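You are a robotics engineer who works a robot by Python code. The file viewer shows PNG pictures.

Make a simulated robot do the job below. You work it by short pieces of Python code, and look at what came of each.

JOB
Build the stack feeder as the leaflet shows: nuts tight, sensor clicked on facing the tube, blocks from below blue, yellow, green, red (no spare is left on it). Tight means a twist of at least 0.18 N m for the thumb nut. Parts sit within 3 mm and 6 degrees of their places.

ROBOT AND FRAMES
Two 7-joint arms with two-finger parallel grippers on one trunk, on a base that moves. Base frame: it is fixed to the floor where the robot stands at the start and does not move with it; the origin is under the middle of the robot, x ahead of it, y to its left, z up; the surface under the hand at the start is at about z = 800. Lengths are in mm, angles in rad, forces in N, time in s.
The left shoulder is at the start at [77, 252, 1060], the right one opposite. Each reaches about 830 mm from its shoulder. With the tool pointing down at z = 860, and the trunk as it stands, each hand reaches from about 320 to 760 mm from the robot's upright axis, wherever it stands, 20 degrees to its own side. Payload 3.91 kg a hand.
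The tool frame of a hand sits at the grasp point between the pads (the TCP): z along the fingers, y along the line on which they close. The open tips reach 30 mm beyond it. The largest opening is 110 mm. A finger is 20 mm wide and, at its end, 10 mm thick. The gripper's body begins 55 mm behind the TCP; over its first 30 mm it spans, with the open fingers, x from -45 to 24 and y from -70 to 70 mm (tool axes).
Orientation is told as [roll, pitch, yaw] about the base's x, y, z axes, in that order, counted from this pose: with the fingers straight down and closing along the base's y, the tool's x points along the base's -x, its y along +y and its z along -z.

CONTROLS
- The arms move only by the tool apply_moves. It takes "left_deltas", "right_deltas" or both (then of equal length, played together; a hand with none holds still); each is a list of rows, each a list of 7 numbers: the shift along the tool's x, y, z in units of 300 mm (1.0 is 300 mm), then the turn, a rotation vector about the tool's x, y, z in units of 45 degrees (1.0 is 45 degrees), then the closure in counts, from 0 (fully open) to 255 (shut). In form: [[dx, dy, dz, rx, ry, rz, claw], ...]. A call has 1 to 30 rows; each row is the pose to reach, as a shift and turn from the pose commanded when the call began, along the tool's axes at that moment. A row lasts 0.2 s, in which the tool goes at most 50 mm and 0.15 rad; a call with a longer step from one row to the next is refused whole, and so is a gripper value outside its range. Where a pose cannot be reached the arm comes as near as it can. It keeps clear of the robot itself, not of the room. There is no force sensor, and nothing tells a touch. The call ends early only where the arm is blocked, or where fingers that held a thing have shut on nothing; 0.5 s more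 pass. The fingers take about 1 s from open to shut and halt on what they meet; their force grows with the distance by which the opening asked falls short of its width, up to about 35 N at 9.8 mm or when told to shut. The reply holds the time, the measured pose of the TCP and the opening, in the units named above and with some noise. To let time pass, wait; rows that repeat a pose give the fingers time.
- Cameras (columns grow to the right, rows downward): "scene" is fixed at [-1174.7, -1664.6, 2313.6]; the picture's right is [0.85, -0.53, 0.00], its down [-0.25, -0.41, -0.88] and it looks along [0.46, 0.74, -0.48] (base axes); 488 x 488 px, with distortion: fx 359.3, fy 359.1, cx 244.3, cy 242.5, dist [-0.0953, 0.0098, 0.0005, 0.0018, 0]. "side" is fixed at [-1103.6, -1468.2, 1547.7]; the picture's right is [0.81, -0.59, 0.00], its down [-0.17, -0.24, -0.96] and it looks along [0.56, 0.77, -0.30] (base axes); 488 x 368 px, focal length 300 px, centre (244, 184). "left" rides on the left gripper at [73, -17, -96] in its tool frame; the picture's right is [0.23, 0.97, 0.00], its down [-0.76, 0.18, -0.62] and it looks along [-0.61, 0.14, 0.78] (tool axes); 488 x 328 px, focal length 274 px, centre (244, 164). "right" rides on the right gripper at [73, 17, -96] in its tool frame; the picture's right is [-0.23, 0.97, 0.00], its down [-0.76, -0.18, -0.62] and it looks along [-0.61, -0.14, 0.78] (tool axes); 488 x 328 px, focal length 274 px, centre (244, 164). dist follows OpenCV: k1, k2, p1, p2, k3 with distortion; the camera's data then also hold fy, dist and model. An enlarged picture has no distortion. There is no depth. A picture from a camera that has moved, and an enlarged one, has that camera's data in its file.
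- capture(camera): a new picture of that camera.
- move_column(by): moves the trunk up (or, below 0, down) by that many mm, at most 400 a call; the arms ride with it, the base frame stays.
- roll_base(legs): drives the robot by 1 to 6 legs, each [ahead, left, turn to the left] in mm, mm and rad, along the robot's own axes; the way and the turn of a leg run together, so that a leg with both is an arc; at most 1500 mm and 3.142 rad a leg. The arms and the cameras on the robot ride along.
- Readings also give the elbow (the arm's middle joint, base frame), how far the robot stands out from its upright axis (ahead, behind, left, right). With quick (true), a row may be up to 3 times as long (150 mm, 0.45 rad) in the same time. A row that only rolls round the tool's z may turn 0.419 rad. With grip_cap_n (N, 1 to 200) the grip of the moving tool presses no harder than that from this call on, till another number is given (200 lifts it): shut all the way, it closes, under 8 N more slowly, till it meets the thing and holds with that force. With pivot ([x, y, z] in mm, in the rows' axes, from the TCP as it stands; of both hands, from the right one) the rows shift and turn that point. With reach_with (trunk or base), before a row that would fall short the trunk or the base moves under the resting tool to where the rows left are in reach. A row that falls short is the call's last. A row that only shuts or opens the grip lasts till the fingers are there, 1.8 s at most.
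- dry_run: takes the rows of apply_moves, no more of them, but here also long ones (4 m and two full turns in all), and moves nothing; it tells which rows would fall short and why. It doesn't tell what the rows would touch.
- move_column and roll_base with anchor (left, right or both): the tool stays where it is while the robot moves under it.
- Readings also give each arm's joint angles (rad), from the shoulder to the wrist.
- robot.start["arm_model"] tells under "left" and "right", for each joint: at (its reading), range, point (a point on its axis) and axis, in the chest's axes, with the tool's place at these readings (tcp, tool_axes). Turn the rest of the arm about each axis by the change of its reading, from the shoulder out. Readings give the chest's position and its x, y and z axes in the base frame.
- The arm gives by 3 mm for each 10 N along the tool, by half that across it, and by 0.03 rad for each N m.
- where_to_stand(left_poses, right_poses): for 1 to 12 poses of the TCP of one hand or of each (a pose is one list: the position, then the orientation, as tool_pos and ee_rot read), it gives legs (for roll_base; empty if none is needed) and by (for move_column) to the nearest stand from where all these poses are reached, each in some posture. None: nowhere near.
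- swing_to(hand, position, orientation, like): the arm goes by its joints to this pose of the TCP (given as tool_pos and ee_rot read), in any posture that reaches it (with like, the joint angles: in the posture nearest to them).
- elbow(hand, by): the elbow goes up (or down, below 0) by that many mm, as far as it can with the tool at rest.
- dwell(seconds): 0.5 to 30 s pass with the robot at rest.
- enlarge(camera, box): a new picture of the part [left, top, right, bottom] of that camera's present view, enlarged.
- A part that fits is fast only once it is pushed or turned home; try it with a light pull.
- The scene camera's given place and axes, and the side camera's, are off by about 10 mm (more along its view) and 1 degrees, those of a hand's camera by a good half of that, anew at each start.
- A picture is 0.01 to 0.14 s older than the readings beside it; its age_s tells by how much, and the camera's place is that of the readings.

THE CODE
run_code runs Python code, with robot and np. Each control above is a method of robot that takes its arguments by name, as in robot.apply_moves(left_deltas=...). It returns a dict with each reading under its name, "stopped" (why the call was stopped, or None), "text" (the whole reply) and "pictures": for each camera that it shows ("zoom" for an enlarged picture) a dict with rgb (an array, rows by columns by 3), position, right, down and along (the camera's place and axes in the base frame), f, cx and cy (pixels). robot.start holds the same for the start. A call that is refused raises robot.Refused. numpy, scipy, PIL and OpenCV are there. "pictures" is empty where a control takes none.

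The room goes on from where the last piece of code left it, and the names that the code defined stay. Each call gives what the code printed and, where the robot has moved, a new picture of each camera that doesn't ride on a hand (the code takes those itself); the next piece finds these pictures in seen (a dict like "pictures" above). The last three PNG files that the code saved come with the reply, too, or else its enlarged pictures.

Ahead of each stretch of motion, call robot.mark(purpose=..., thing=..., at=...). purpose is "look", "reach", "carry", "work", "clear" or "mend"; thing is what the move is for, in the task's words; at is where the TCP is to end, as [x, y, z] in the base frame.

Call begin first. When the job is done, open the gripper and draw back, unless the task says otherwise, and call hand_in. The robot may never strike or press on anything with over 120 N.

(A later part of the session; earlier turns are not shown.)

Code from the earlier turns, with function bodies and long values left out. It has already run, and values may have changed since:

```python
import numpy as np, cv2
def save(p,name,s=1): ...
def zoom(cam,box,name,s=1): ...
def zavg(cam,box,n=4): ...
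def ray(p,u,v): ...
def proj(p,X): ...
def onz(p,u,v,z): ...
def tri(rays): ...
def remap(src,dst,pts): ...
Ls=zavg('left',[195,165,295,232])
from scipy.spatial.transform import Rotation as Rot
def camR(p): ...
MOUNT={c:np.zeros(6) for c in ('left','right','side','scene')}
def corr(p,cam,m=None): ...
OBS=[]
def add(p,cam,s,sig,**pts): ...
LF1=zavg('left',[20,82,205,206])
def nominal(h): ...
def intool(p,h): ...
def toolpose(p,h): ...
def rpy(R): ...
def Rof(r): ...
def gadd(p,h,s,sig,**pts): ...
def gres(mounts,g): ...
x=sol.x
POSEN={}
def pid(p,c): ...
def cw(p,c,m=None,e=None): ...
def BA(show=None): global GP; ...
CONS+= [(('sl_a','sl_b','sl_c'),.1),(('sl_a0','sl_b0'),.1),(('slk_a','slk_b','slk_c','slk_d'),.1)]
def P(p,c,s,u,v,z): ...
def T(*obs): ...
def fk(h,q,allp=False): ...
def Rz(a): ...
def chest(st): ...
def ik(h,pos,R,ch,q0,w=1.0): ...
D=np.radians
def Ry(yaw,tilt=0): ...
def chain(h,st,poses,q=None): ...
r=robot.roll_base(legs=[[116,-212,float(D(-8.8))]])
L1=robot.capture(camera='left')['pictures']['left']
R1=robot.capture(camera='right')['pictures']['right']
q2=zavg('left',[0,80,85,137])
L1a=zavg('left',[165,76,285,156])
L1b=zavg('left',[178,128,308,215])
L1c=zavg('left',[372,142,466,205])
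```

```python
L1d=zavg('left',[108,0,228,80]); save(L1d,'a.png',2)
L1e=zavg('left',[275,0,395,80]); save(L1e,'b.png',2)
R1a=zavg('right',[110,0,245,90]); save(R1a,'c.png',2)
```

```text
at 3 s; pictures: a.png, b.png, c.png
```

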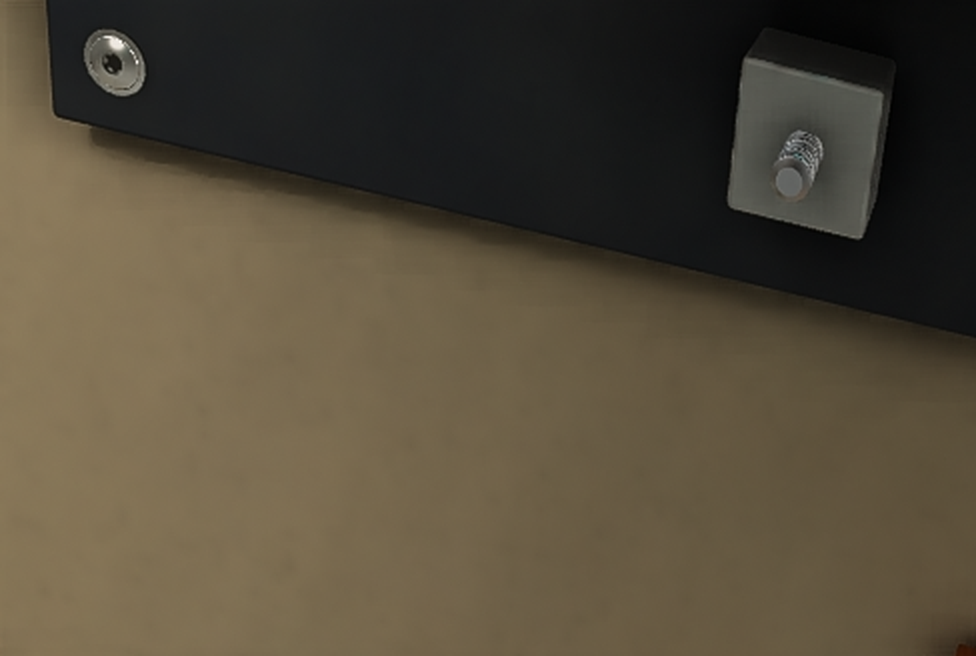

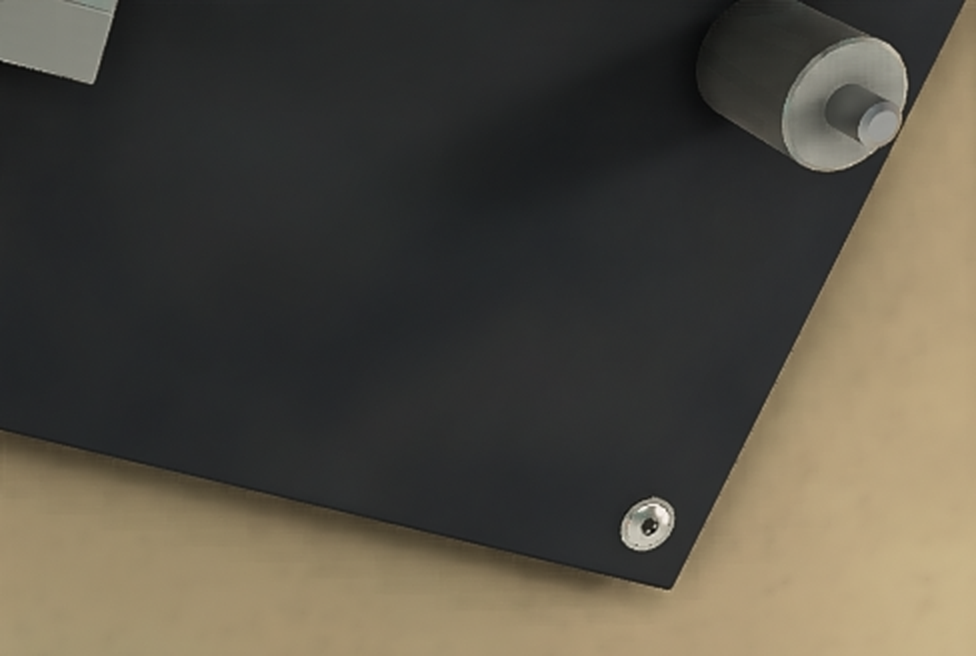

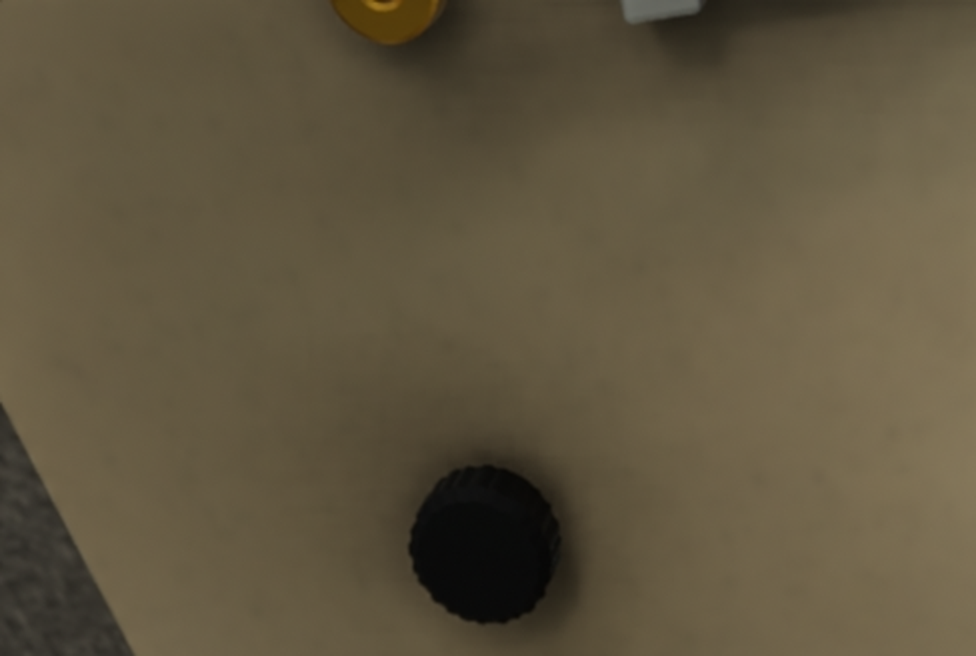

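```python
PSIG=np.array([.7]*3+[.0012]*3)
add(L1a,'left',3,.5,bhN=(825,190),bhF=(594,838),bs_a=(584,393),bs_b=(903,490),bs_c=(802,753),bs_d=(499,664),bi_a=(608,435),bi_b=(857,511),bi_c=(780,717),bi_d=(542,646))
add(LF1,'left',3,.5,bhN=(216,192),bhF=(179,560),bs_a=(57,298),bs_b=(288,380),bs_d=(50,452),bi_a=(80,319),bi_b=(262,386),bi_c=(250,507),bi_d=(75,447),blu_a=(815,740),blu_b=(882,804),blu_c=(813,836),blu_d=(745,775))
add(L1b,'left',3,.5,bhF=(403,186),blu_a=(1322,346),blu_b=(1395,433),blu_c=(1272,500),blu_d=(1199,413))
add(L1c,'left',2,.5,sl_a=(161,206),sl_b=(441,332),sl_c=(330,428),sl_a0=(112,127),sl_b0=(385,252),slk_a=(179,283),slk_b=(273,324),sen_a=(761,430),sen_b=(870,363),sen_c=(930,411),sen_d=(820,478),sen_a0=(665,315),sen_b0=(771,247))
add(Ls,'left',2,.5,sen_a=(704,466),sen_b=(776,421),sen_c=(840,464),sen_d=(768,511),sen_a0=(694,356),sen_b0=(764,310))
add(L1d,'left',2,.5,sD=(113,63),studF=(789,182),cD=(54,118))
add(L1e,'left',2,.5,gF=(93,84),post=(880,127),sB=(649,525),cB=(671,591))
add(R1a,'right',2,.7,nut2=(481,556))
add(R1,'right',2,.5,sC=(915,33))
CONS+=[(('bs_a','bs_b','bs_d','bi_a','bi_b','bi_c','bi_d'),.1),(('blu_a','blu_b','blu_c','blu_d'),.1),(('sen_a','sen_b','sen_c','sen_d'),.1),(('sl_a0','sl_b0','sen_a0','sen_b0'),.2),(('cB','cC','cD'),.2)]
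PT=BA()
```

```text
outlier side sA [-4.88  1.81]
  outlier side sC [23.74 -3.27]
  outlier side sD [3.18 5.38]
  outlier side cB [-4.26 -1.32]
  outlier side post [-2.73 -1.31]
  outlier side gF [-3.28 -1.53]
  outlier side peg [3.27 0.01]
  outlier side bhF [3.91 0.12]
  outlier side spin [3.11 0.02]
  outlier scene sC [25.68 -7.02]
  outlier scene sD [4.04 2.48]
  outlier scene cD [ 3.38 -0.73]
  outlier scene gN [-8.19  0.43]
  outlier scene spin [-5.45  1.34]
  outlier right studF [ 1.6  -3.42]
  outlier right sD [-3.34 -7.34]
  outlier left sB [ 4.94 -0.73]
  outlier right sC [12.64 36.1 ]
  outlier right sB [-3.79  3.3 ]
  outlier side wT [-6.68  1.32]
  outlier side post [-3.7  -1.97]
  outlier left wT [-2.75  2.15]
  outlier scene senT [-4.69  2.36]
  outlier scene wT [-6.64  1.55]
  outlier scene eyeS [ 7.81 -5.08]
  outlier right eyeS [ 1.08 -2.81]
  outlier side eyeS [ 6.09 -3.06]
  outlier side eyeB [-2.67  1.32]
  outlier side nut1 [-0.47 -3.55]
  outlier side nut2 [-23.93   4.45]
  outlier scene nut2 [-28.04  12.22]
  outlier right bhN [-1.68  5.08]
  outlier left sD [3.31 2.47]
  outlier right nut2 [-8.84 16.93]
  outlier right sC [  7.38 -68.09]
left [ 0.65  0.5  -3.25] [ 0.14 -0.38  0.38]
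right [ 1.86  7.98 -7.9 ] [ 2.05  1.2  -1.09]
side [32.61 22.22 60.82] [-0.22 -0.08 -0.07]
scene [42.25 68.18 88.08] [1.51 0.26 0.32]
GP [  9.81  54.74  30.25  23.63  23.46  42.91 -65.06   9.66  68.2    0.68]
left [ 359.4  -12.  1224.4] [12.13 -0.96 -3.35] [ 3.74 -4.1   2.21]
left [ 454.9 -284.2 1223.2] [10.21  0.54 -6.7 ] [  5.41 -10.45   2.68]
right [ 339.  -391.4 1159.3] [19.88 -0.95 -5.63] [  1.3  -14.78 -14.42]
right [ 377.4 -653.8 1158.6] [-42.81   1.84  16.64] [ 1.48 35.46 58.22]
bhF [ 754.35 -317.07  803.85] [1.22 0.54 1.33]
bhN [ 648.41 -287.13  803.82] [1.   0.49 1.33]
bi_a [ 680.19 -314.78  815.42] [1.07 0.51 1.36]
bi_b [ 689.55 -280.65  815.39] [1.09 0.51 1.35]
bi_c [ 723.82 -289.81  815.39] [1.17 0.53 1.36]
bi_d [ 714.35 -323.82  815.43] [1.15 0.54 1.36]
blu_a [ 765.55 -165.64  818.98] [1.23 0.61 1.35]
blu_b [ 783.26 -149.93  818.99] [1.28 0.63 1.35]
blu_c [ 799.2  -167.8   818.98] [1.32 0.63 1.35]
blu_d [ 781.1  -183.36  818.98] [1.27 0.6  1.35]
bs_a [ 674.56 -317.94  815.43] [1.06 0.51 1.36]
bs_b [ 686.07 -274.59  815.4 ] [1.08 0.51 1.35]
bs_d [ 717.58 -329.86  815.42] [1.16 0.54 1.36]
cB [604.53 -98.62 806.36] [0.95 0.62 1.27]
cC [ 385.06 -425.54  806.54] [1.11 0.9  1.29]
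cD [ 549.74 -449.44  806.66] [0.87 0.58 1.27]
eyeB [ 386.94 -740.65  813.52] [1.59 1.29 1.41]
eyeS [ 431.48 -613.95  813.29] [0.8  0.9  1.35]
gF [ 524.37 -225.28  832.86] [0.8  0.46 1.19]
gN [ 476.63 -218.81  832.83] [0.76 0.49 1.19]
giF [ 512.77 -234.24  832.81] [0.8  0.49 1.19]
giN [ 484.8  -230.61  832.78] [0.77 0.48 1.19]
nut1 [ 323.48 -727.31  829.47] [1.46 1.16 1.54]
nut2 [ 420.76 -776.56  829.5 ] [0.94 0.96 1.53]
peg [ 474.79 -399.6   818.6 ] [0.81 0.52 1.33]
post [ 517.71 -115.07  859.58] [0.78 0.55 1.18]
sA [448.1  -85.73 805.16] [0.78 0.62 1.25]
sB [ 593.01 -106.64  805.28] [0.93 0.6  1.25]
sC [ 418.82 -416.46  804.72] [0.79 0.59 1.25]
sD [ 541.66 -438.37  805.41] [0.86 0.55 1.25]
senT [797.56 150.85 826.36] [1.73 1.24 1.58]
sen_a [799.94 135.99 827.23] [1.4  1.11 1.34]
sen_a0 [799.47 135.63 794.58] [1.43 1.13 1.38]
sen_b [782.34 147.23 827.22] [1.36 1.12 1.34]
sen_b0 [781.3  147.15 794.64] [1.39 1.15 1.38]
sen_c [793.01 165.13 827.2 ] [1.39 1.17 1.34]
sen_d [811.33 154.06 827.22] [1.44 1.16 1.34]
sl_a [762.68   8.76 817.4 ] [1.24 0.82 1.32]
sl_a0 [762.01   8.78 794.59] [1.28 0.83 1.37]
sl_b [788.37  73.26 817.38] [1.33 0.96 1.32]
sl_b0 [787.86  73.2  794.6 ] [1.37 0.97 1.37]
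sl_c [813.53  63.15 817.38] [1.39 0.95 1.33]
slk_a [767.67   7.47 832.86] [1.24 0.81 1.29]
slk_b [776.14  28.69 832.78] [1.26 0.86 1.29]
slk_d [783.31   0.81 832.84] [1.31 0.81 1.29]
spin [781.22  14.71 846.17] [1.42 0.84 1.37]
studF [ 541.27 -324.4   852.76] [0.8  0.45 1.2 ]
studN [ 433.14 -309.02  852.76] [0.7  0.48 1.21]
wT [539.33  37.9  847.19] [0.88 0.78 1.36]
rms 7.060227677676308
at 3 s; pictures: none, as the robot has not moved
```

```python
OBS.pop(); add(R1,'right',2,.5,sD=(915,33))
POSEN.clear(); MOUNT['left']=x[:6].copy(); MOUNT['right']=x[6:12].copy(); MOUNT['side']=np.zeros(6); MOUNT['scene']=np.zeros(6)
PT=BA()
```

```text
left [-0.07 -1.81 -4.05] [-0.55 -0.19  0.24]
right [ 5.21  3.88 -8.7 ] [ 0.13 -0.11  0.16]
side [ 0.04  5.71 -5.33] [-0.49  0.12  0.23]
scene [  1.12   1.53 -13.82] [ 0.12  0.28 -0.01]
GP [  9.65  55.13  30.04  22.72  24.97  45.55 -62.83   9.46  69.09   1.55]
left [ 359.4  -12.  1224.4] [-0.08 -0.4  -0.51] [0.02 1.22 0.4 ]
left [ 454.9 -284.2 1223.2] [-0.75  0.22  0.16] [ 0.23 -0.25 -0.18]
right [ 339.  -391.4 1159.3] [0.69 0.71 0.22] [ 1.12 -0.71 -0.8 ]
right [ 377.4 -653.8 1158.6] [ 0.16 -0.47  0.18] [-0.4  -0.13 -0.06]
bhF [ 747.72 -319.34  804.82] [1.22 0.54 1.33]
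bhN [ 640.28 -289.08  804.83] [1.   0.48 1.33]
bi_a [ 672.1 -316.8  816.6] [1.07 0.51 1.36]
bi_b [ 681.48 -282.22  816.58] [1.09 0.51 1.35]
bi_c [ 716.31 -291.51  816.58] [1.17 0.53 1.36]
bi_d [ 706.82 -325.98  816.61] [1.15 0.53 1.36]
blu_a [ 757.14 -165.86  821.64] [1.23 0.61 1.35]
blu_b [ 775.   -150.    821.65] [1.27 0.64 1.35]
blu_c [ 791.21 -168.01  821.64] [1.32 0.63 1.35]
blu_d [ 772.95 -183.73  821.63] [1.27 0.6  1.35]
bs_a [ 666.4  -320.01  816.6 ] [1.06 0.51 1.36]
bs_b [ 677.92 -276.09  816.59] [1.08 0.51 1.35]
bs_d [ 710.11 -332.1   816.6 ] [1.16 0.54 1.36]
cB [594.35 -98.36 808.51] [0.95 0.62 1.27]
cC [ 371.51 -428.49  808.58] [1.13 0.9  1.29]
cD [ 539.78 -453.69  808.58] [0.87 0.58 1.27]
eyeB [ 383.3  -750.26  813.04] [1.62 1.31 1.42]
eyeS [ 415.06 -621.14  813.08] [0.81 0.92 1.36]
gF [ 513.65 -226.02  835.39] [0.8  0.46 1.19]
gN [ 465.44 -218.69  835.38] [0.76 0.49 1.19]
giF [ 502.17 -234.65  835.34] [0.8  0.48 1.19]
giN [ 473.87 -230.79  835.32] [0.77 0.48 1.19]
nut1 [ 336.58 -724.86  814.48] [1.5  1.19 1.55]
nut2 [ 468.67 -781.18  814.48] [0.97 1.   1.54]
peg [ 461.91 -401.69  820.87] [0.81 0.52 1.34]
post [ 506.38 -115.04  863.06] [0.78 0.55 1.18]
sA [436.2  -84.93 810.31] [0.78 0.61 1.23]
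sB [ 581.9  -107.41  810.32] [0.92 0.6  1.23]
sC [ 384.27 -419.3   810.31] [0.81 0.63 1.23]
sD [ 530.55 -441.55  810.31] [0.85 0.54 1.23]
senT [785.41 151.55 831.68] [1.74 1.23 1.59]
sen_a [790.27 137.41 830.64] [1.39 1.1  1.33]
sen_a0 [790.   137.07 797.7 ] [1.42 1.13 1.38]
sen_b [772.47 148.63 830.63] [1.35 1.12 1.33]
sen_b0 [771.63 148.57 797.76] [1.38 1.14 1.38]
sen_c [783.18 166.63 830.62] [1.38 1.17 1.33]
sen_d [801.71 155.6  830.63] [1.43 1.15 1.33]
sl_a [753.1    9.51 820.74] [1.23 0.82 1.32]
sl_a0 [752.58   9.52 797.68] [1.27 0.83 1.36]
sl_b [778.82  74.38 820.72] [1.32 0.96 1.32]
sl_b0 [778.47  74.34 797.71] [1.36 0.97 1.36]
sl_c [804.28  64.29 820.72] [1.38 0.95 1.32]
slk_a [758.08   8.24 836.31] [1.23 0.81 1.28]
slk_b [766.55  29.58 836.24] [1.25 0.86 1.29]
slk_d [773.72   1.54 836.3 ] [1.3  0.81 1.29]
spin [769.66  15.42 851.01] [1.41 0.83 1.37]
studF [ 530.27 -326.19  856.38] [0.8  0.45 1.2 ]
studN [ 419.6  -308.91  856.39] [0.7  0.48 1.21]
wT [525.91  38.06 853.67] [0.88 0.78 1.37]
rms 0.5118836515798515
at 3 s; pictures: none, as the robot has not moved
```

```python
src=np.float32([[247,783],[184,306],[1324,591],[1305,122]]); dst=np.float32([PT[k][:2] for k in('sA','sB','sC','sD')])
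Hh=cv2.getPerspectiveTransform(src,dst)
lf=cv2.perspectiveTransform(np.float32([[[281,540],[717,464],[953,425],[1225,377],[941,243],[967,600]]]),Hh)[0]
print(lf,np.linalg.norm(lf[0]-lf[1]))
CMD={};GRIP={'left':0,'right':0};LAST=r
def claw(w): return float(np.clip(255*(1-w/110.),0,255))
CMD['left']=[np.array([528.9,-278.0,1127.7]),-8.7]; CMD['right']=[np.array([447.2,-682.3,1062.8]),-8.75]
def curve(pts,rad):
    # polyline with rounded corners
    pts=[np.array(p,float) for p in pts]; out=[pts[0]]
    for i in range(1,len(pts)-1):
        a,b,c=pts[i-1:i+2]; la,lc=np.linalg.norm((a-b)[:3]),np.linalg.norm((c-b)[:3])
        fa=min(rad/max(la,1e-6),.5 if i>1 else .7); fc=min(rad/max(lc,1e-6),.5 if i<len(pts)-2 else .7)
        p0,p2=b+(a-b)*fa,b+(c-b)*fc
        out+=[(1-s)**2*p0+2*s*(1-s)*b+s*s*p2 for s in np.linspace(0,1,12)]
    out.append(pts[-1]); return np.array(out)
def plan(h,wps,n=None,v=44.,w=8.0,rad=60,ease=True):
    # wps: [x,y,z,yaw_deg]
    c=curve([np.r_[CMD[h][0],CMD[h][1]]]+list(wps),rad)
    d=np.diff(c,axis=0); cost=np.maximum(np.linalg.norm(d[:,:3],axis=1)/v,np.abs(d[:,3])/w)+1e-9; S=np.r_[0,np.cumsum(cost)]
    m=max(int(np.ceil(S[-1]+(1.0 if ease else 0))),1)
    if n is not None: m=max(m,n)
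    st=np.ones(m)
    if ease and m>2: st[0]=st[-1]=.5
    s=np.cumsum(st)/st.sum()*S[-1]
    return np.stack([np.interp(s,S,c[:,k]) for k in range(4)],1)
def torows(h,poses,g):
    p0,y0=CMD[h]; R=Ry(y0); g=np.broadcast_to(g,(len(poses),))
    return [[*map(float,R.T@(p[:3]-p0)/300),0.,0.,float(-(p[3]-y0)/45),float(k)] for p,k in zip(np.array(poses,float),g)]
def dry(h,poses):
    print(robot.dry_run(**{h+'_deltas':torows(h,poses,GRIP[h])})['text'])
for a,b in ((68.4,-98.8),(68.4,261.2),(248.4,81.2)):
    print(a,b); dry('left',[[650,-130,1020,(a-8.7)/2],[770,15.5,920,a],[770,15.5,855,a],[770,15.5,960,a],[640,-120,960,(a+b)/2],[486,-245,960,b],[486,-245,867,b]])
```

```text
[[ 505.57 -115.1 ]
 [ 485.81 -245.55]
 [ 474.24 -317.57]
 [ 461.6  -402.19]
 [ 529.72 -326.3 ]
 [ 419.01 -309.66]] 131.93826
68.4 -98.8
every row is in reach
68.4 261.2
every row is in reach
248.4 81.2
every row is in reach
at 3 s; pictures: scene, side
```

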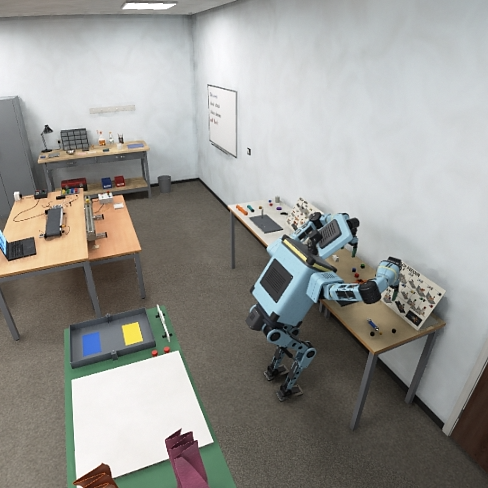

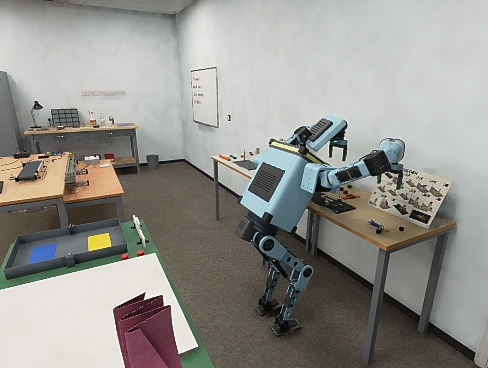

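```python
LOG=[]
def report(r,hs):
    global LAST; LAST=r
    if r['stopped']: print('STOPPED',r['stopped']); print(r['text'])
    for h in hs:
        p=np.array(r[h+'_tool_pos']); R=Rof(r[h+'_ee_rot']); e=Rot.from_matrix(R@Ry(CMD[h][1]).T).as_rotvec()
        LOG.append((h,CMD[h][0].copy(),CMD[h][1],r))
        print(h,'t',r['time_s'],'cmd',CMD[h][0],round(CMD[h][1],2),'dev',p-CMD[h][0],'rot(deg)',np.degrees(e),'w',r[h+'_grip_width'],'q',np.array(r[h+'_joint angles']),'elb',r[h+'_elbow'],'chest',r['chest position'])
def run(h,poses,g=None,h2=None,poses2=None,g2=None,**kw):
    jobs=[(h,np.array(poses,float),g)]+([(h2,np.array(poses2,float),g2)] if h2 else [])
    n=max(len(j[1]) for j in jobs); J=[]
    for hh,ps,gg in jobs:
        gg=np.broadcast_to(GRIP[hh] if gg is None else gg,(len(ps),)).astype(float)
        J.append((hh,np.r_[ps,np.repeat(ps[-1:],n-len(ps),0)],np.r_[gg,np.repeat(gg[-1:],n-len(gg))]))
    for i in range(0,n,30):
        r=robot.apply_moves(**{hh+'_deltas':torows(hh,ps[i:i+30],gg[i:i+30]) for hh,ps,gg in J},**kw)
        for hh,ps,gg in J:
            e=ps[i:i+30][-1]; CMD[hh]=[e[:3].copy(),float(e[3])]; GRIP[hh]=float(gg[i:i+30][-1])
        report(r,[j[0] for j in J])
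        if r['stopped']: raise RuntimeError('stopped')
    return r
def ramp(h,g,n,a=0,b=1): return GRIP[h]+(g-GRIP[h])*np.clip((np.arange(1,n+1)/n-a)/(b-a),0,1)
def snap(h,name=None,s=2):
    p=robot.capture(camera=h)['pictures'][h]
    if name: save(p,name,s)
    t,R=toolpose(p,h); print(h,'cam-dev',t-CMD[h][0],np.degrees(Rot.from_matrix(R@Ry(CMD[h][1]).T).as_rotvec())); return p
robot.mark(purpose='reach',thing='slider',at=[770,15.5,855])
ps=plan('left',[[770,15.5,960,68.4],[770,15.5,900,68.4]],rad=90); print(len(ps))
r=run('left',ps,ramp('left',claw(44),len(ps),0,.7))
print(r['pictures'].keys())
L2=snap('left','a.png')
```

```text
12
left t 5.7 cmd [770.   15.5 900. ] 68.4 dev [ 1.6 -2.5  1.8] rot(deg) [-0.18  0.01 -0.05] w 44.1 q [ 2.31  0.73 -1.77  1.24 -1.42  1.53 -1.3 ] elb [508.3, 177.7, 1099.3] chest [160.4, -227.6, 1070.0]
dict_keys([])
left cam-dev [ 0.32 -3.09  0.74] [-0.37 -0.08 -0.02]
at 6 s; pictures: scene, side, a.png
```

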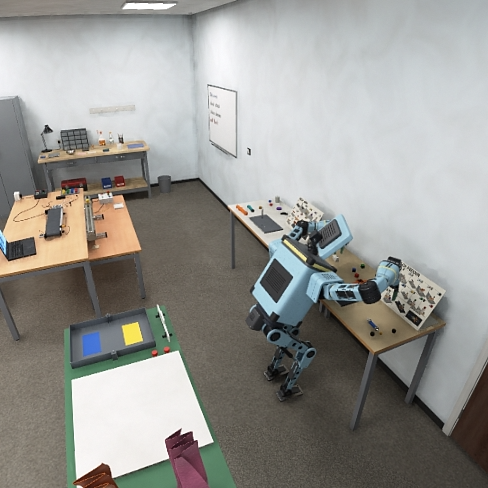

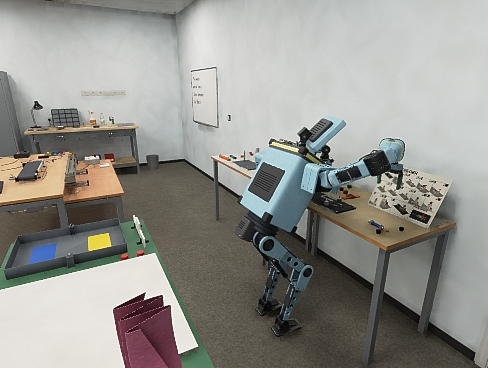

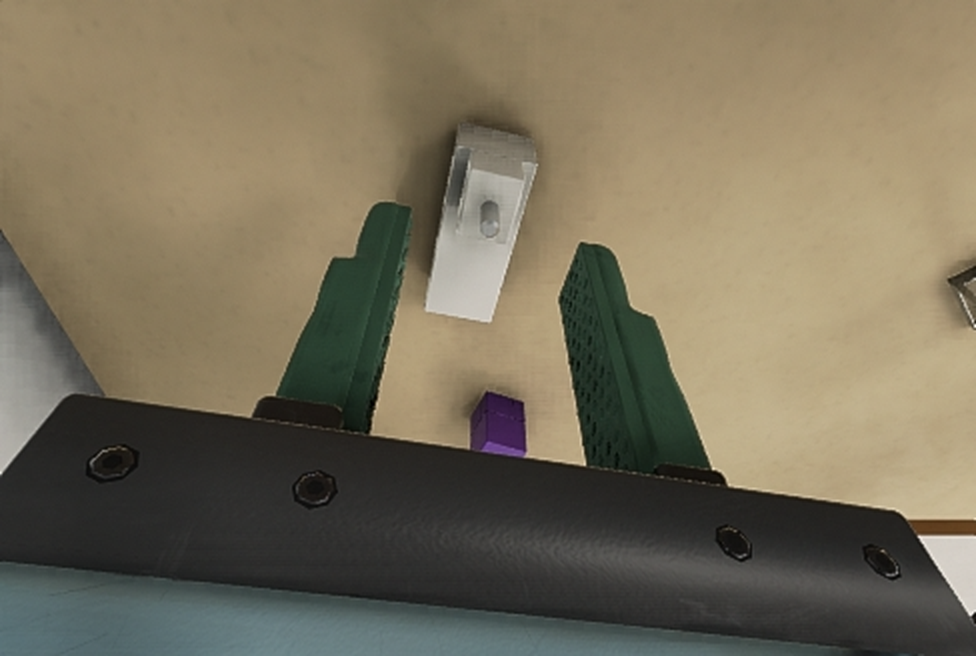

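```python
L2a=zavg('left',[160,55,330,169]); save(L2a,'a.png',3)
print(L2a['position'],L2['position'])
```

```text
[759.1 -61.1 997.2] [759.1 -61.1 997.2]
at 6 s; pictures: a.png
```

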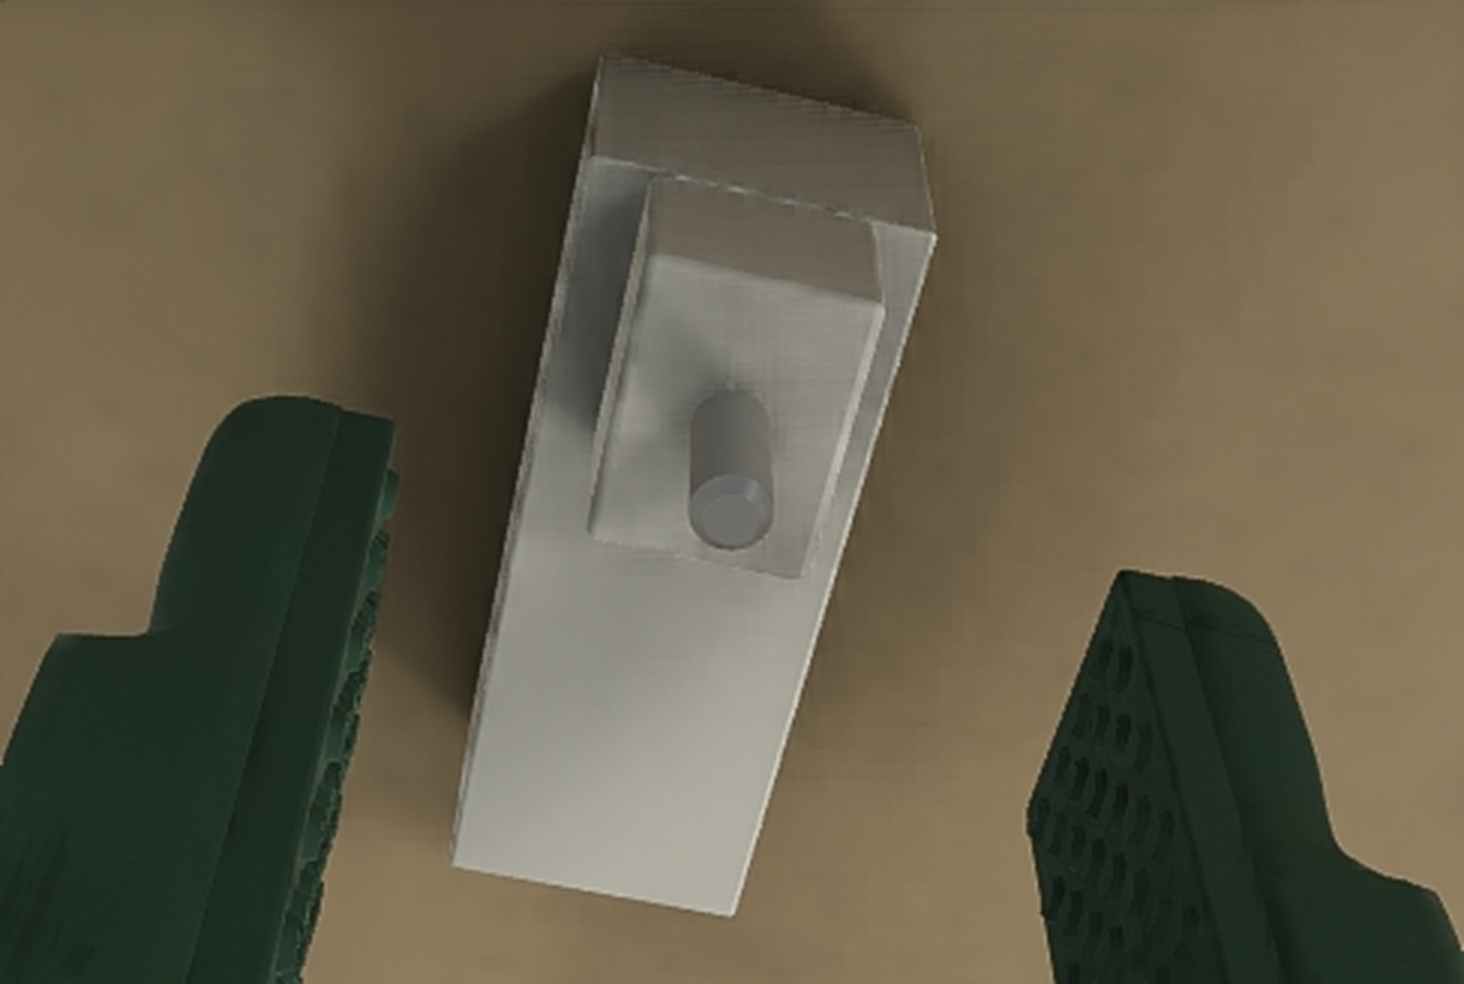

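```python
add(L2a,'left',3,.6,sl_a=(937,234),sl_b=(733,917),sl_c=(454,864),sl_a0=(918,126),slk_a=(884,304),slk_b=(801,580),slk_d=(651,253),slk_c=(591,536),spin=(730,519))
PT=BA(['sl','spin','g','post'])
def truepose(p,h):
    t,R=toolpose(p,h); e=POSEN.get(pid(p,h),np.zeros(6)); return t+e[:3],Rot.from_rotvec(e[3:]).as_matrix()@R
t,R=truepose(L2a,'left'); print(t,np.degrees(rpy(R)))
def ct(p,h): return corr(intool(p,h),h)
q=ct(L2a,'left')
for uv in ((394,419),(1121,567),(1026,822)): print(onz(q,uv[0]/3,uv[1]/3,30.04))
```

```text
left [-0.06 -1.91 -3.82] [-0.58 -0.2   0.24]
right [ 5.21  3.77 -8.47] [ 0.1  -0.11  0.16]
side [-0.52  5.95 -5.59] [-0.49  0.14  0.22]
scene [  0.27   1.65 -14.09] [ 0.13  0.31 -0.01]
GP [  9.64  55.05  30.04  22.71  24.94  45.49 -62.66   9.45  68.99   1.6 ]
left [ 359.4  -12.  1224.4] [-0.02 -0.47 -0.45] [0.03 1.31 0.46]
left [ 454.9 -284.2 1223.2] [-0.72  0.18  0.18] [ 0.11 -0.42 -0.35]
left [759.1 -61.1 997.2] [-0.18  0.18 -0.09] [ 0.03  0.09 -0.02]
right [ 339.  -391.4 1159.3] [0.75 0.68 0.23] [ 1.1  -0.74 -0.89]
right [ 377.4 -653.8 1158.6] [ 0.21 -0.51  0.19] [-0.43 -0.17 -0.09]
gF [ 514.01 -226.1   835.17] [0.52 0.4  0.94]
gN [ 465.79 -218.77  835.16] [0.52 0.43 0.94]
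giF [ 502.52 -234.73  835.11] [0.54 0.43 0.94]
giN [ 474.22 -230.87  835.09] [0.53 0.43 0.94]
post [ 506.75 -115.11  862.82] [0.49 0.45 0.94]
sl_a [753.53   9.52 820.62] [0.63 0.57 1.  ]
sl_a0 [753.41   9.59 797.24] [0.64 0.57 1.02]
sl_b [779.42  74.39 820.57] [0.67 0.68 1.  ]
sl_b0 [779.21  74.46 797.29] [0.72 0.68 1.02]
sl_c [804.67  64.18 820.6 ] [0.71 0.67 1.  ]
slk_a [758.29   7.94 836.25] [0.63 0.57 0.97]
slk_b [767.16  29.6  836.12] [0.64 0.61 0.98]
slk_c [782.88  23.18 836.23] [0.67 0.61 0.98]
slk_d [774.28   1.44 836.19] [0.65 0.57 0.98]
spin [770.72  15.61 850.51] [0.65 0.6  0.98]
rms 0.5254172464907574
[770.14  12.59 900.65] [-0.2   0.31 68.38]
[  9.61 -22.68  30.04]
[ 9.62 22.55 30.04]
[-10.41  22.69  30.04]
at 6 s; pictures: none, as the robot has not moved
```

```python
ps=plan('left',[[770.5,18.3,854.6,68.25]],n=4)
ps=np.r_[ps,ps[-1:]]
r=run('left',ps,[claw(40),claw(36),claw(32),claw(32),255],grip_cap_n=25)
L3=snap('left')
L3a=zavg('left',[150,85,330,206]); save(L3a,'a.png',3)
```

```text
left t 7.8 cmd [770.5  18.3 854.6] 68.25 dev [ 0.  -0.9  0.8] rot(deg) [-0.22 -0.1   0.1 ] w 17.2 q [ 2.23  0.74 -1.78  1.25 -1.45  1.45 -1.3 ] elb [508.5, 181.9, 1078.6] chest [160.4, -227.7, 1070.0]
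left cam-dev [-1.1   0.17  0.58] [-0.33 -0.02  0.08]
at 8 s; pictures: scene, side, a.png
```

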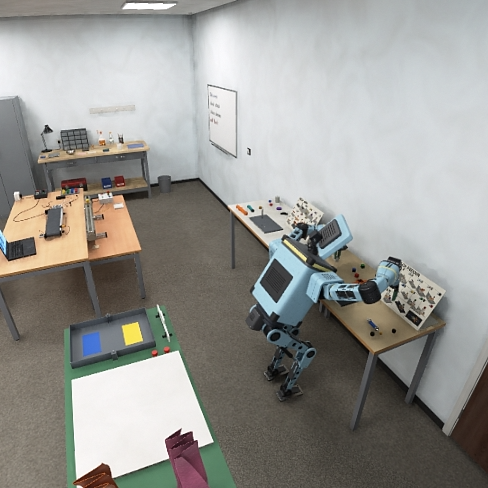

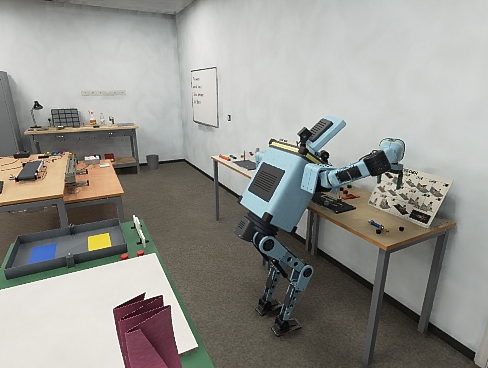

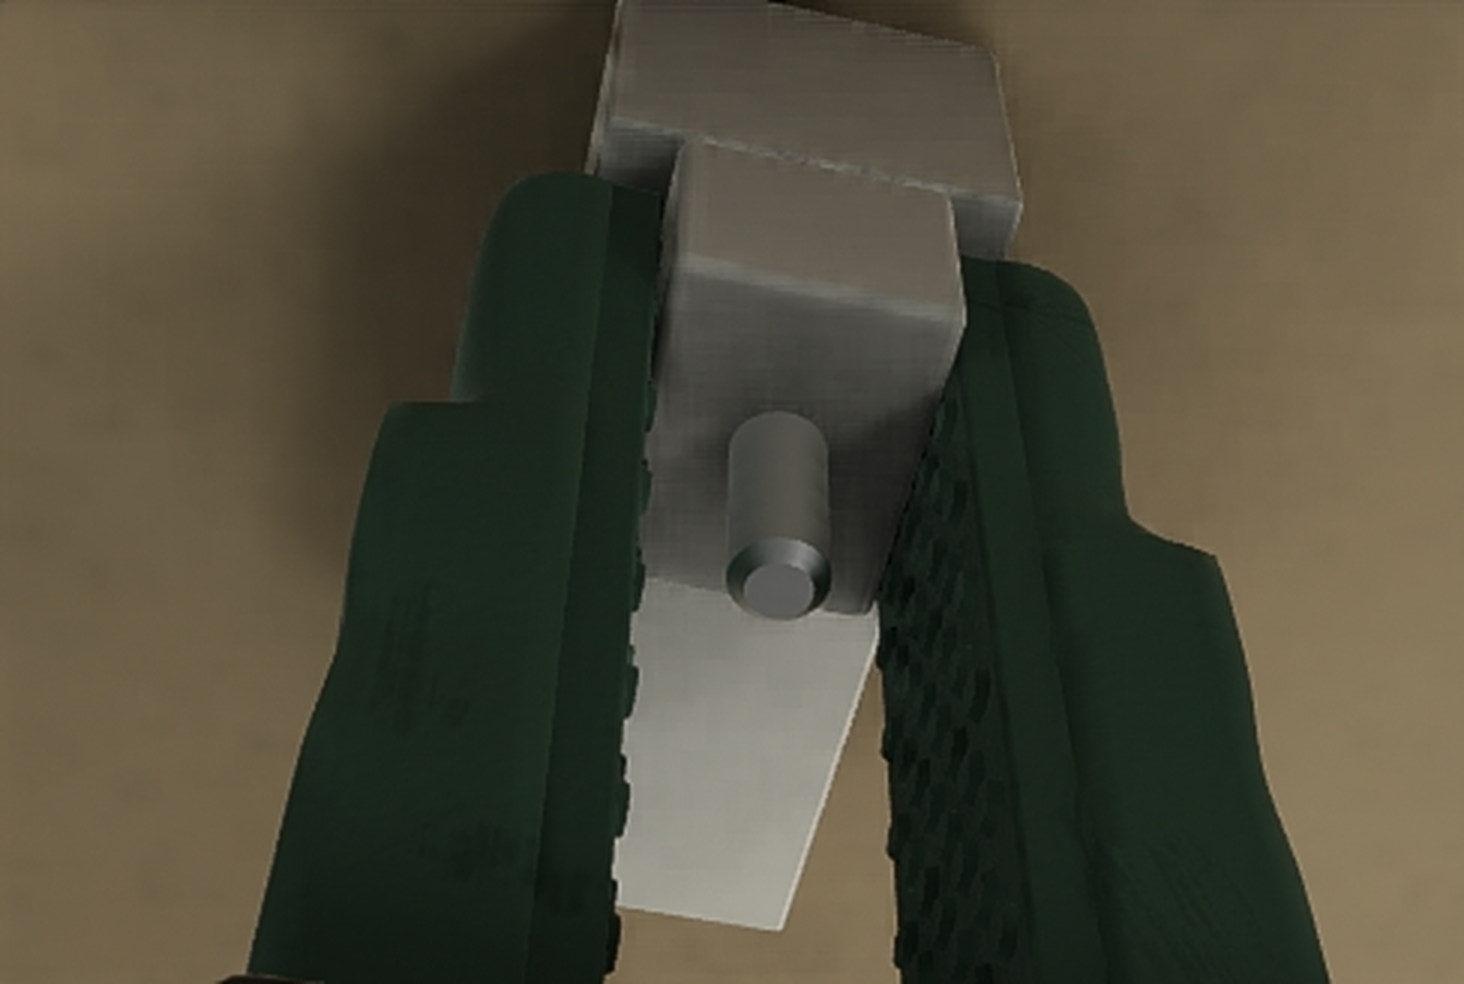

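```python
for a,b in ((76.2,81.2),(-103.8,-98.8)):
    print(a,b); dry('right',[[402,-674,900,a],[402,-674,832,a],[402,-674,930,a],[450,-420,930,b],[497,-170,930,b],[497,-170,878,b]])
robot.mark(purpose='carry',thing='slider',at=[486.4,-245.3,867])
ps=plan('left',[[770.5,18.3,950,62],[486.4,-245.3,950,-98.8],[486.4,-245.3,901,-98.8]],rad=50); print(len(ps))
r=run('left',ps)
L4=snap('left','b.png')
L4a=zavg('left',[140,50,350,191]); save(L4a,'a.png',3)
```

```text
76.2 81.2
right hand would fall short: row 5, 6 (row 5: joint 2 at its end (1 is at the shoulder); short by 206.0 mm and 0.0 rad; another posture of the arm reaches the last pose; with reach_with the robot looks for a place from which the rows are in reach)
-103.8 -98.8
right hand would fall short: row 5, 6 (row 5: joint 2, 7 at its end (1 is at the shoulder); short by 238.0 mm and 0.0 rad; another posture of the arm reaches the last pose; with reach_with the robot looks for a place from which the rows are in reach)
24
left t 13.1 cmd [ 486.4 -245.3  901. ] -98.8 dev [ 0.8 -0.5  2.5] rot(deg) [-0.15  0.14 -0.26] w 17.2 q [ 2.26  0.35 -1.59  2.06 -1.46  1.53 -3.01] elb [544.3, 57.1, 1100.6] chest [160.7, -225.3, 1072.9]
left cam-dev [-0.19 -0.17  2.05] [-0.13  0.2  -0.15]
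at 13 s; pictures: scene, side, b.png, a.png
```

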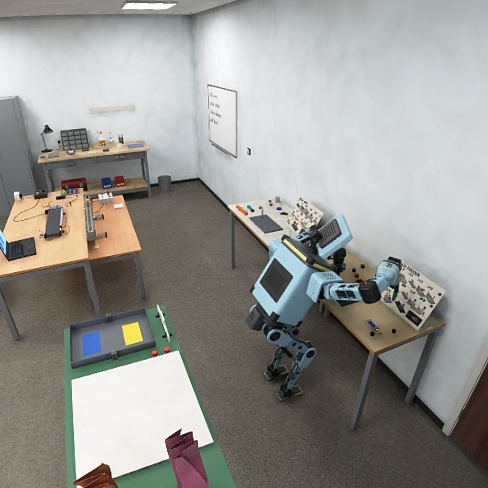

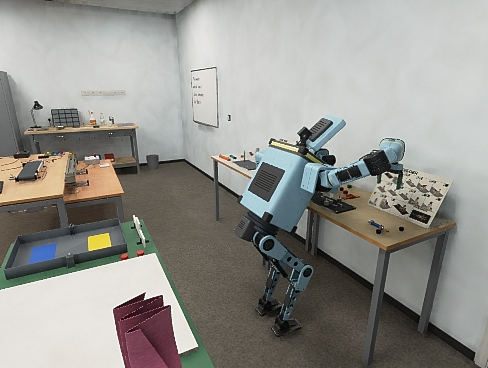

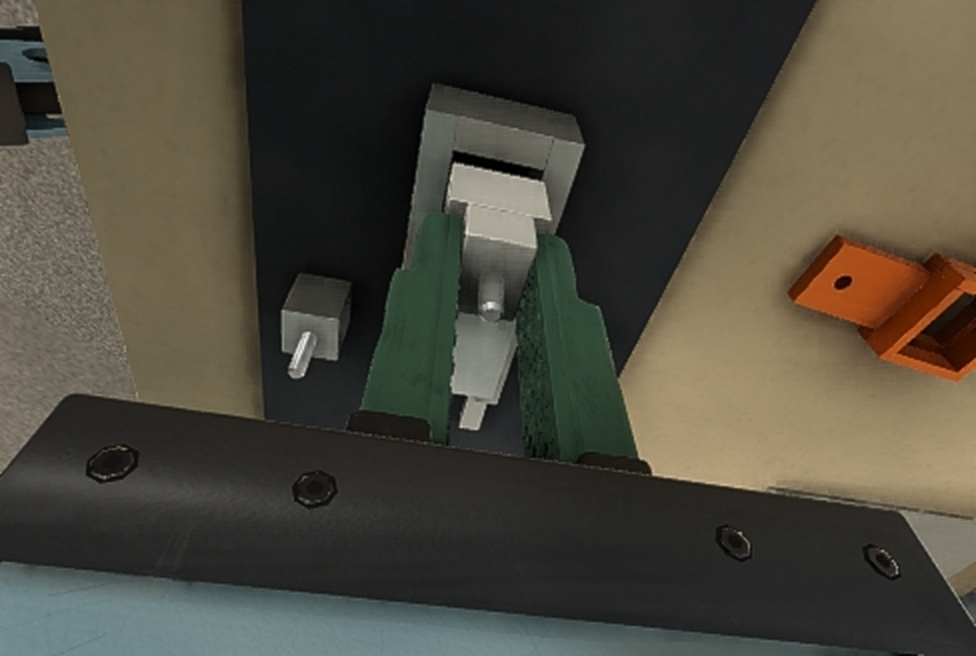

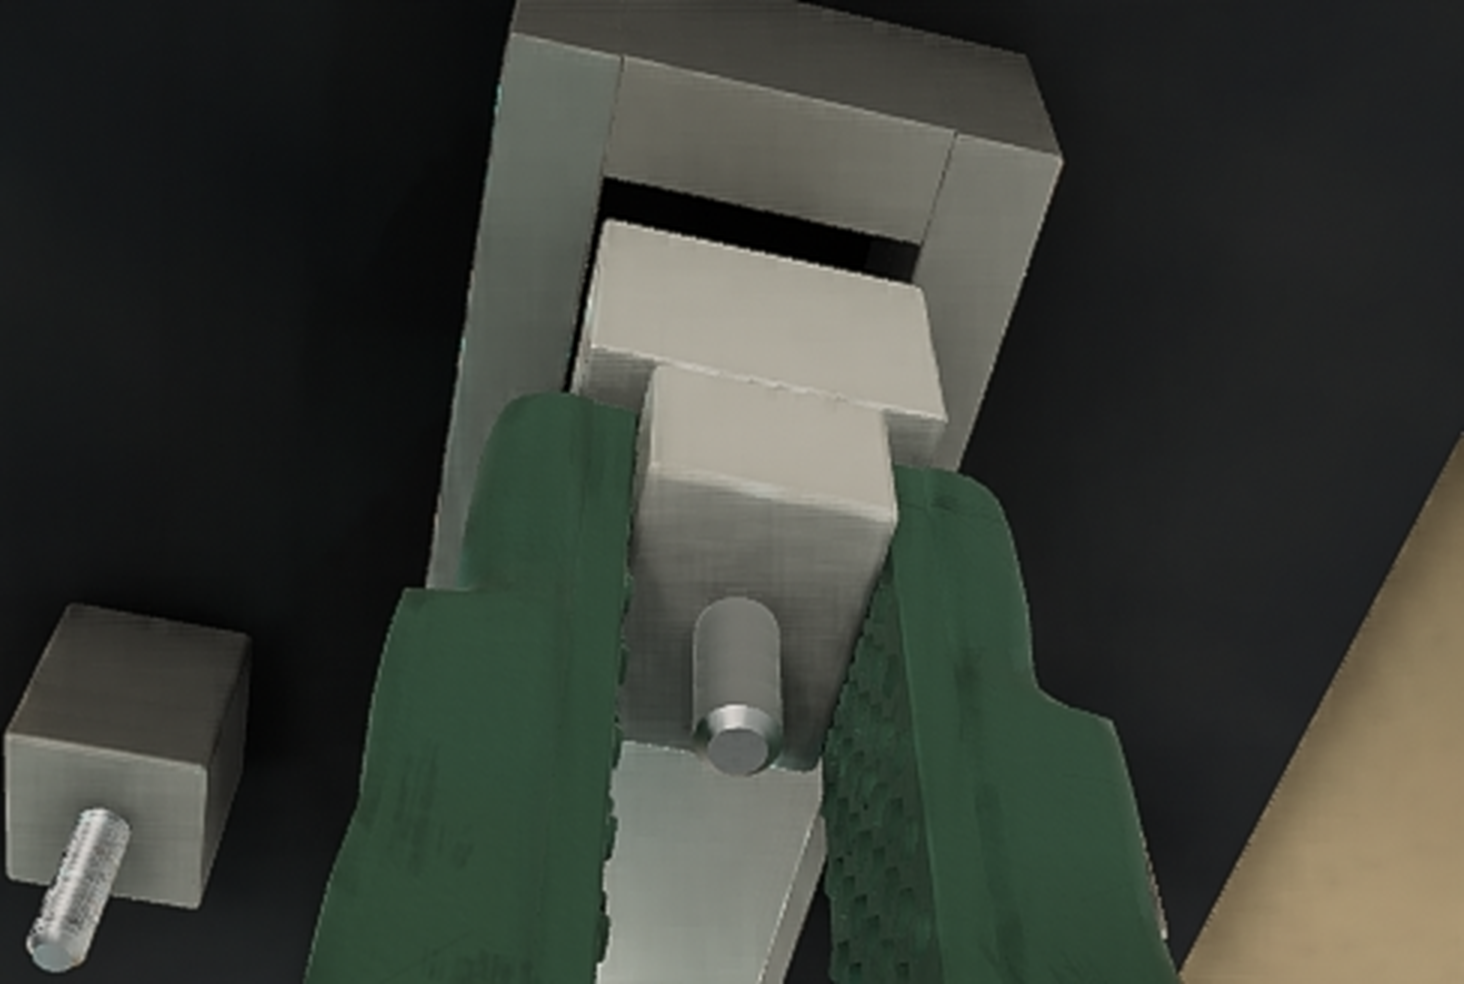

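```python
L4b=zavg('left',[180,145,300,226]); save(L4b,'a.png',2)
L4c=zavg('left',[368,112,488,193]); save(L4c,'b.png',2)
```

```text
at 13 s; pictures: a.png, b.png
```

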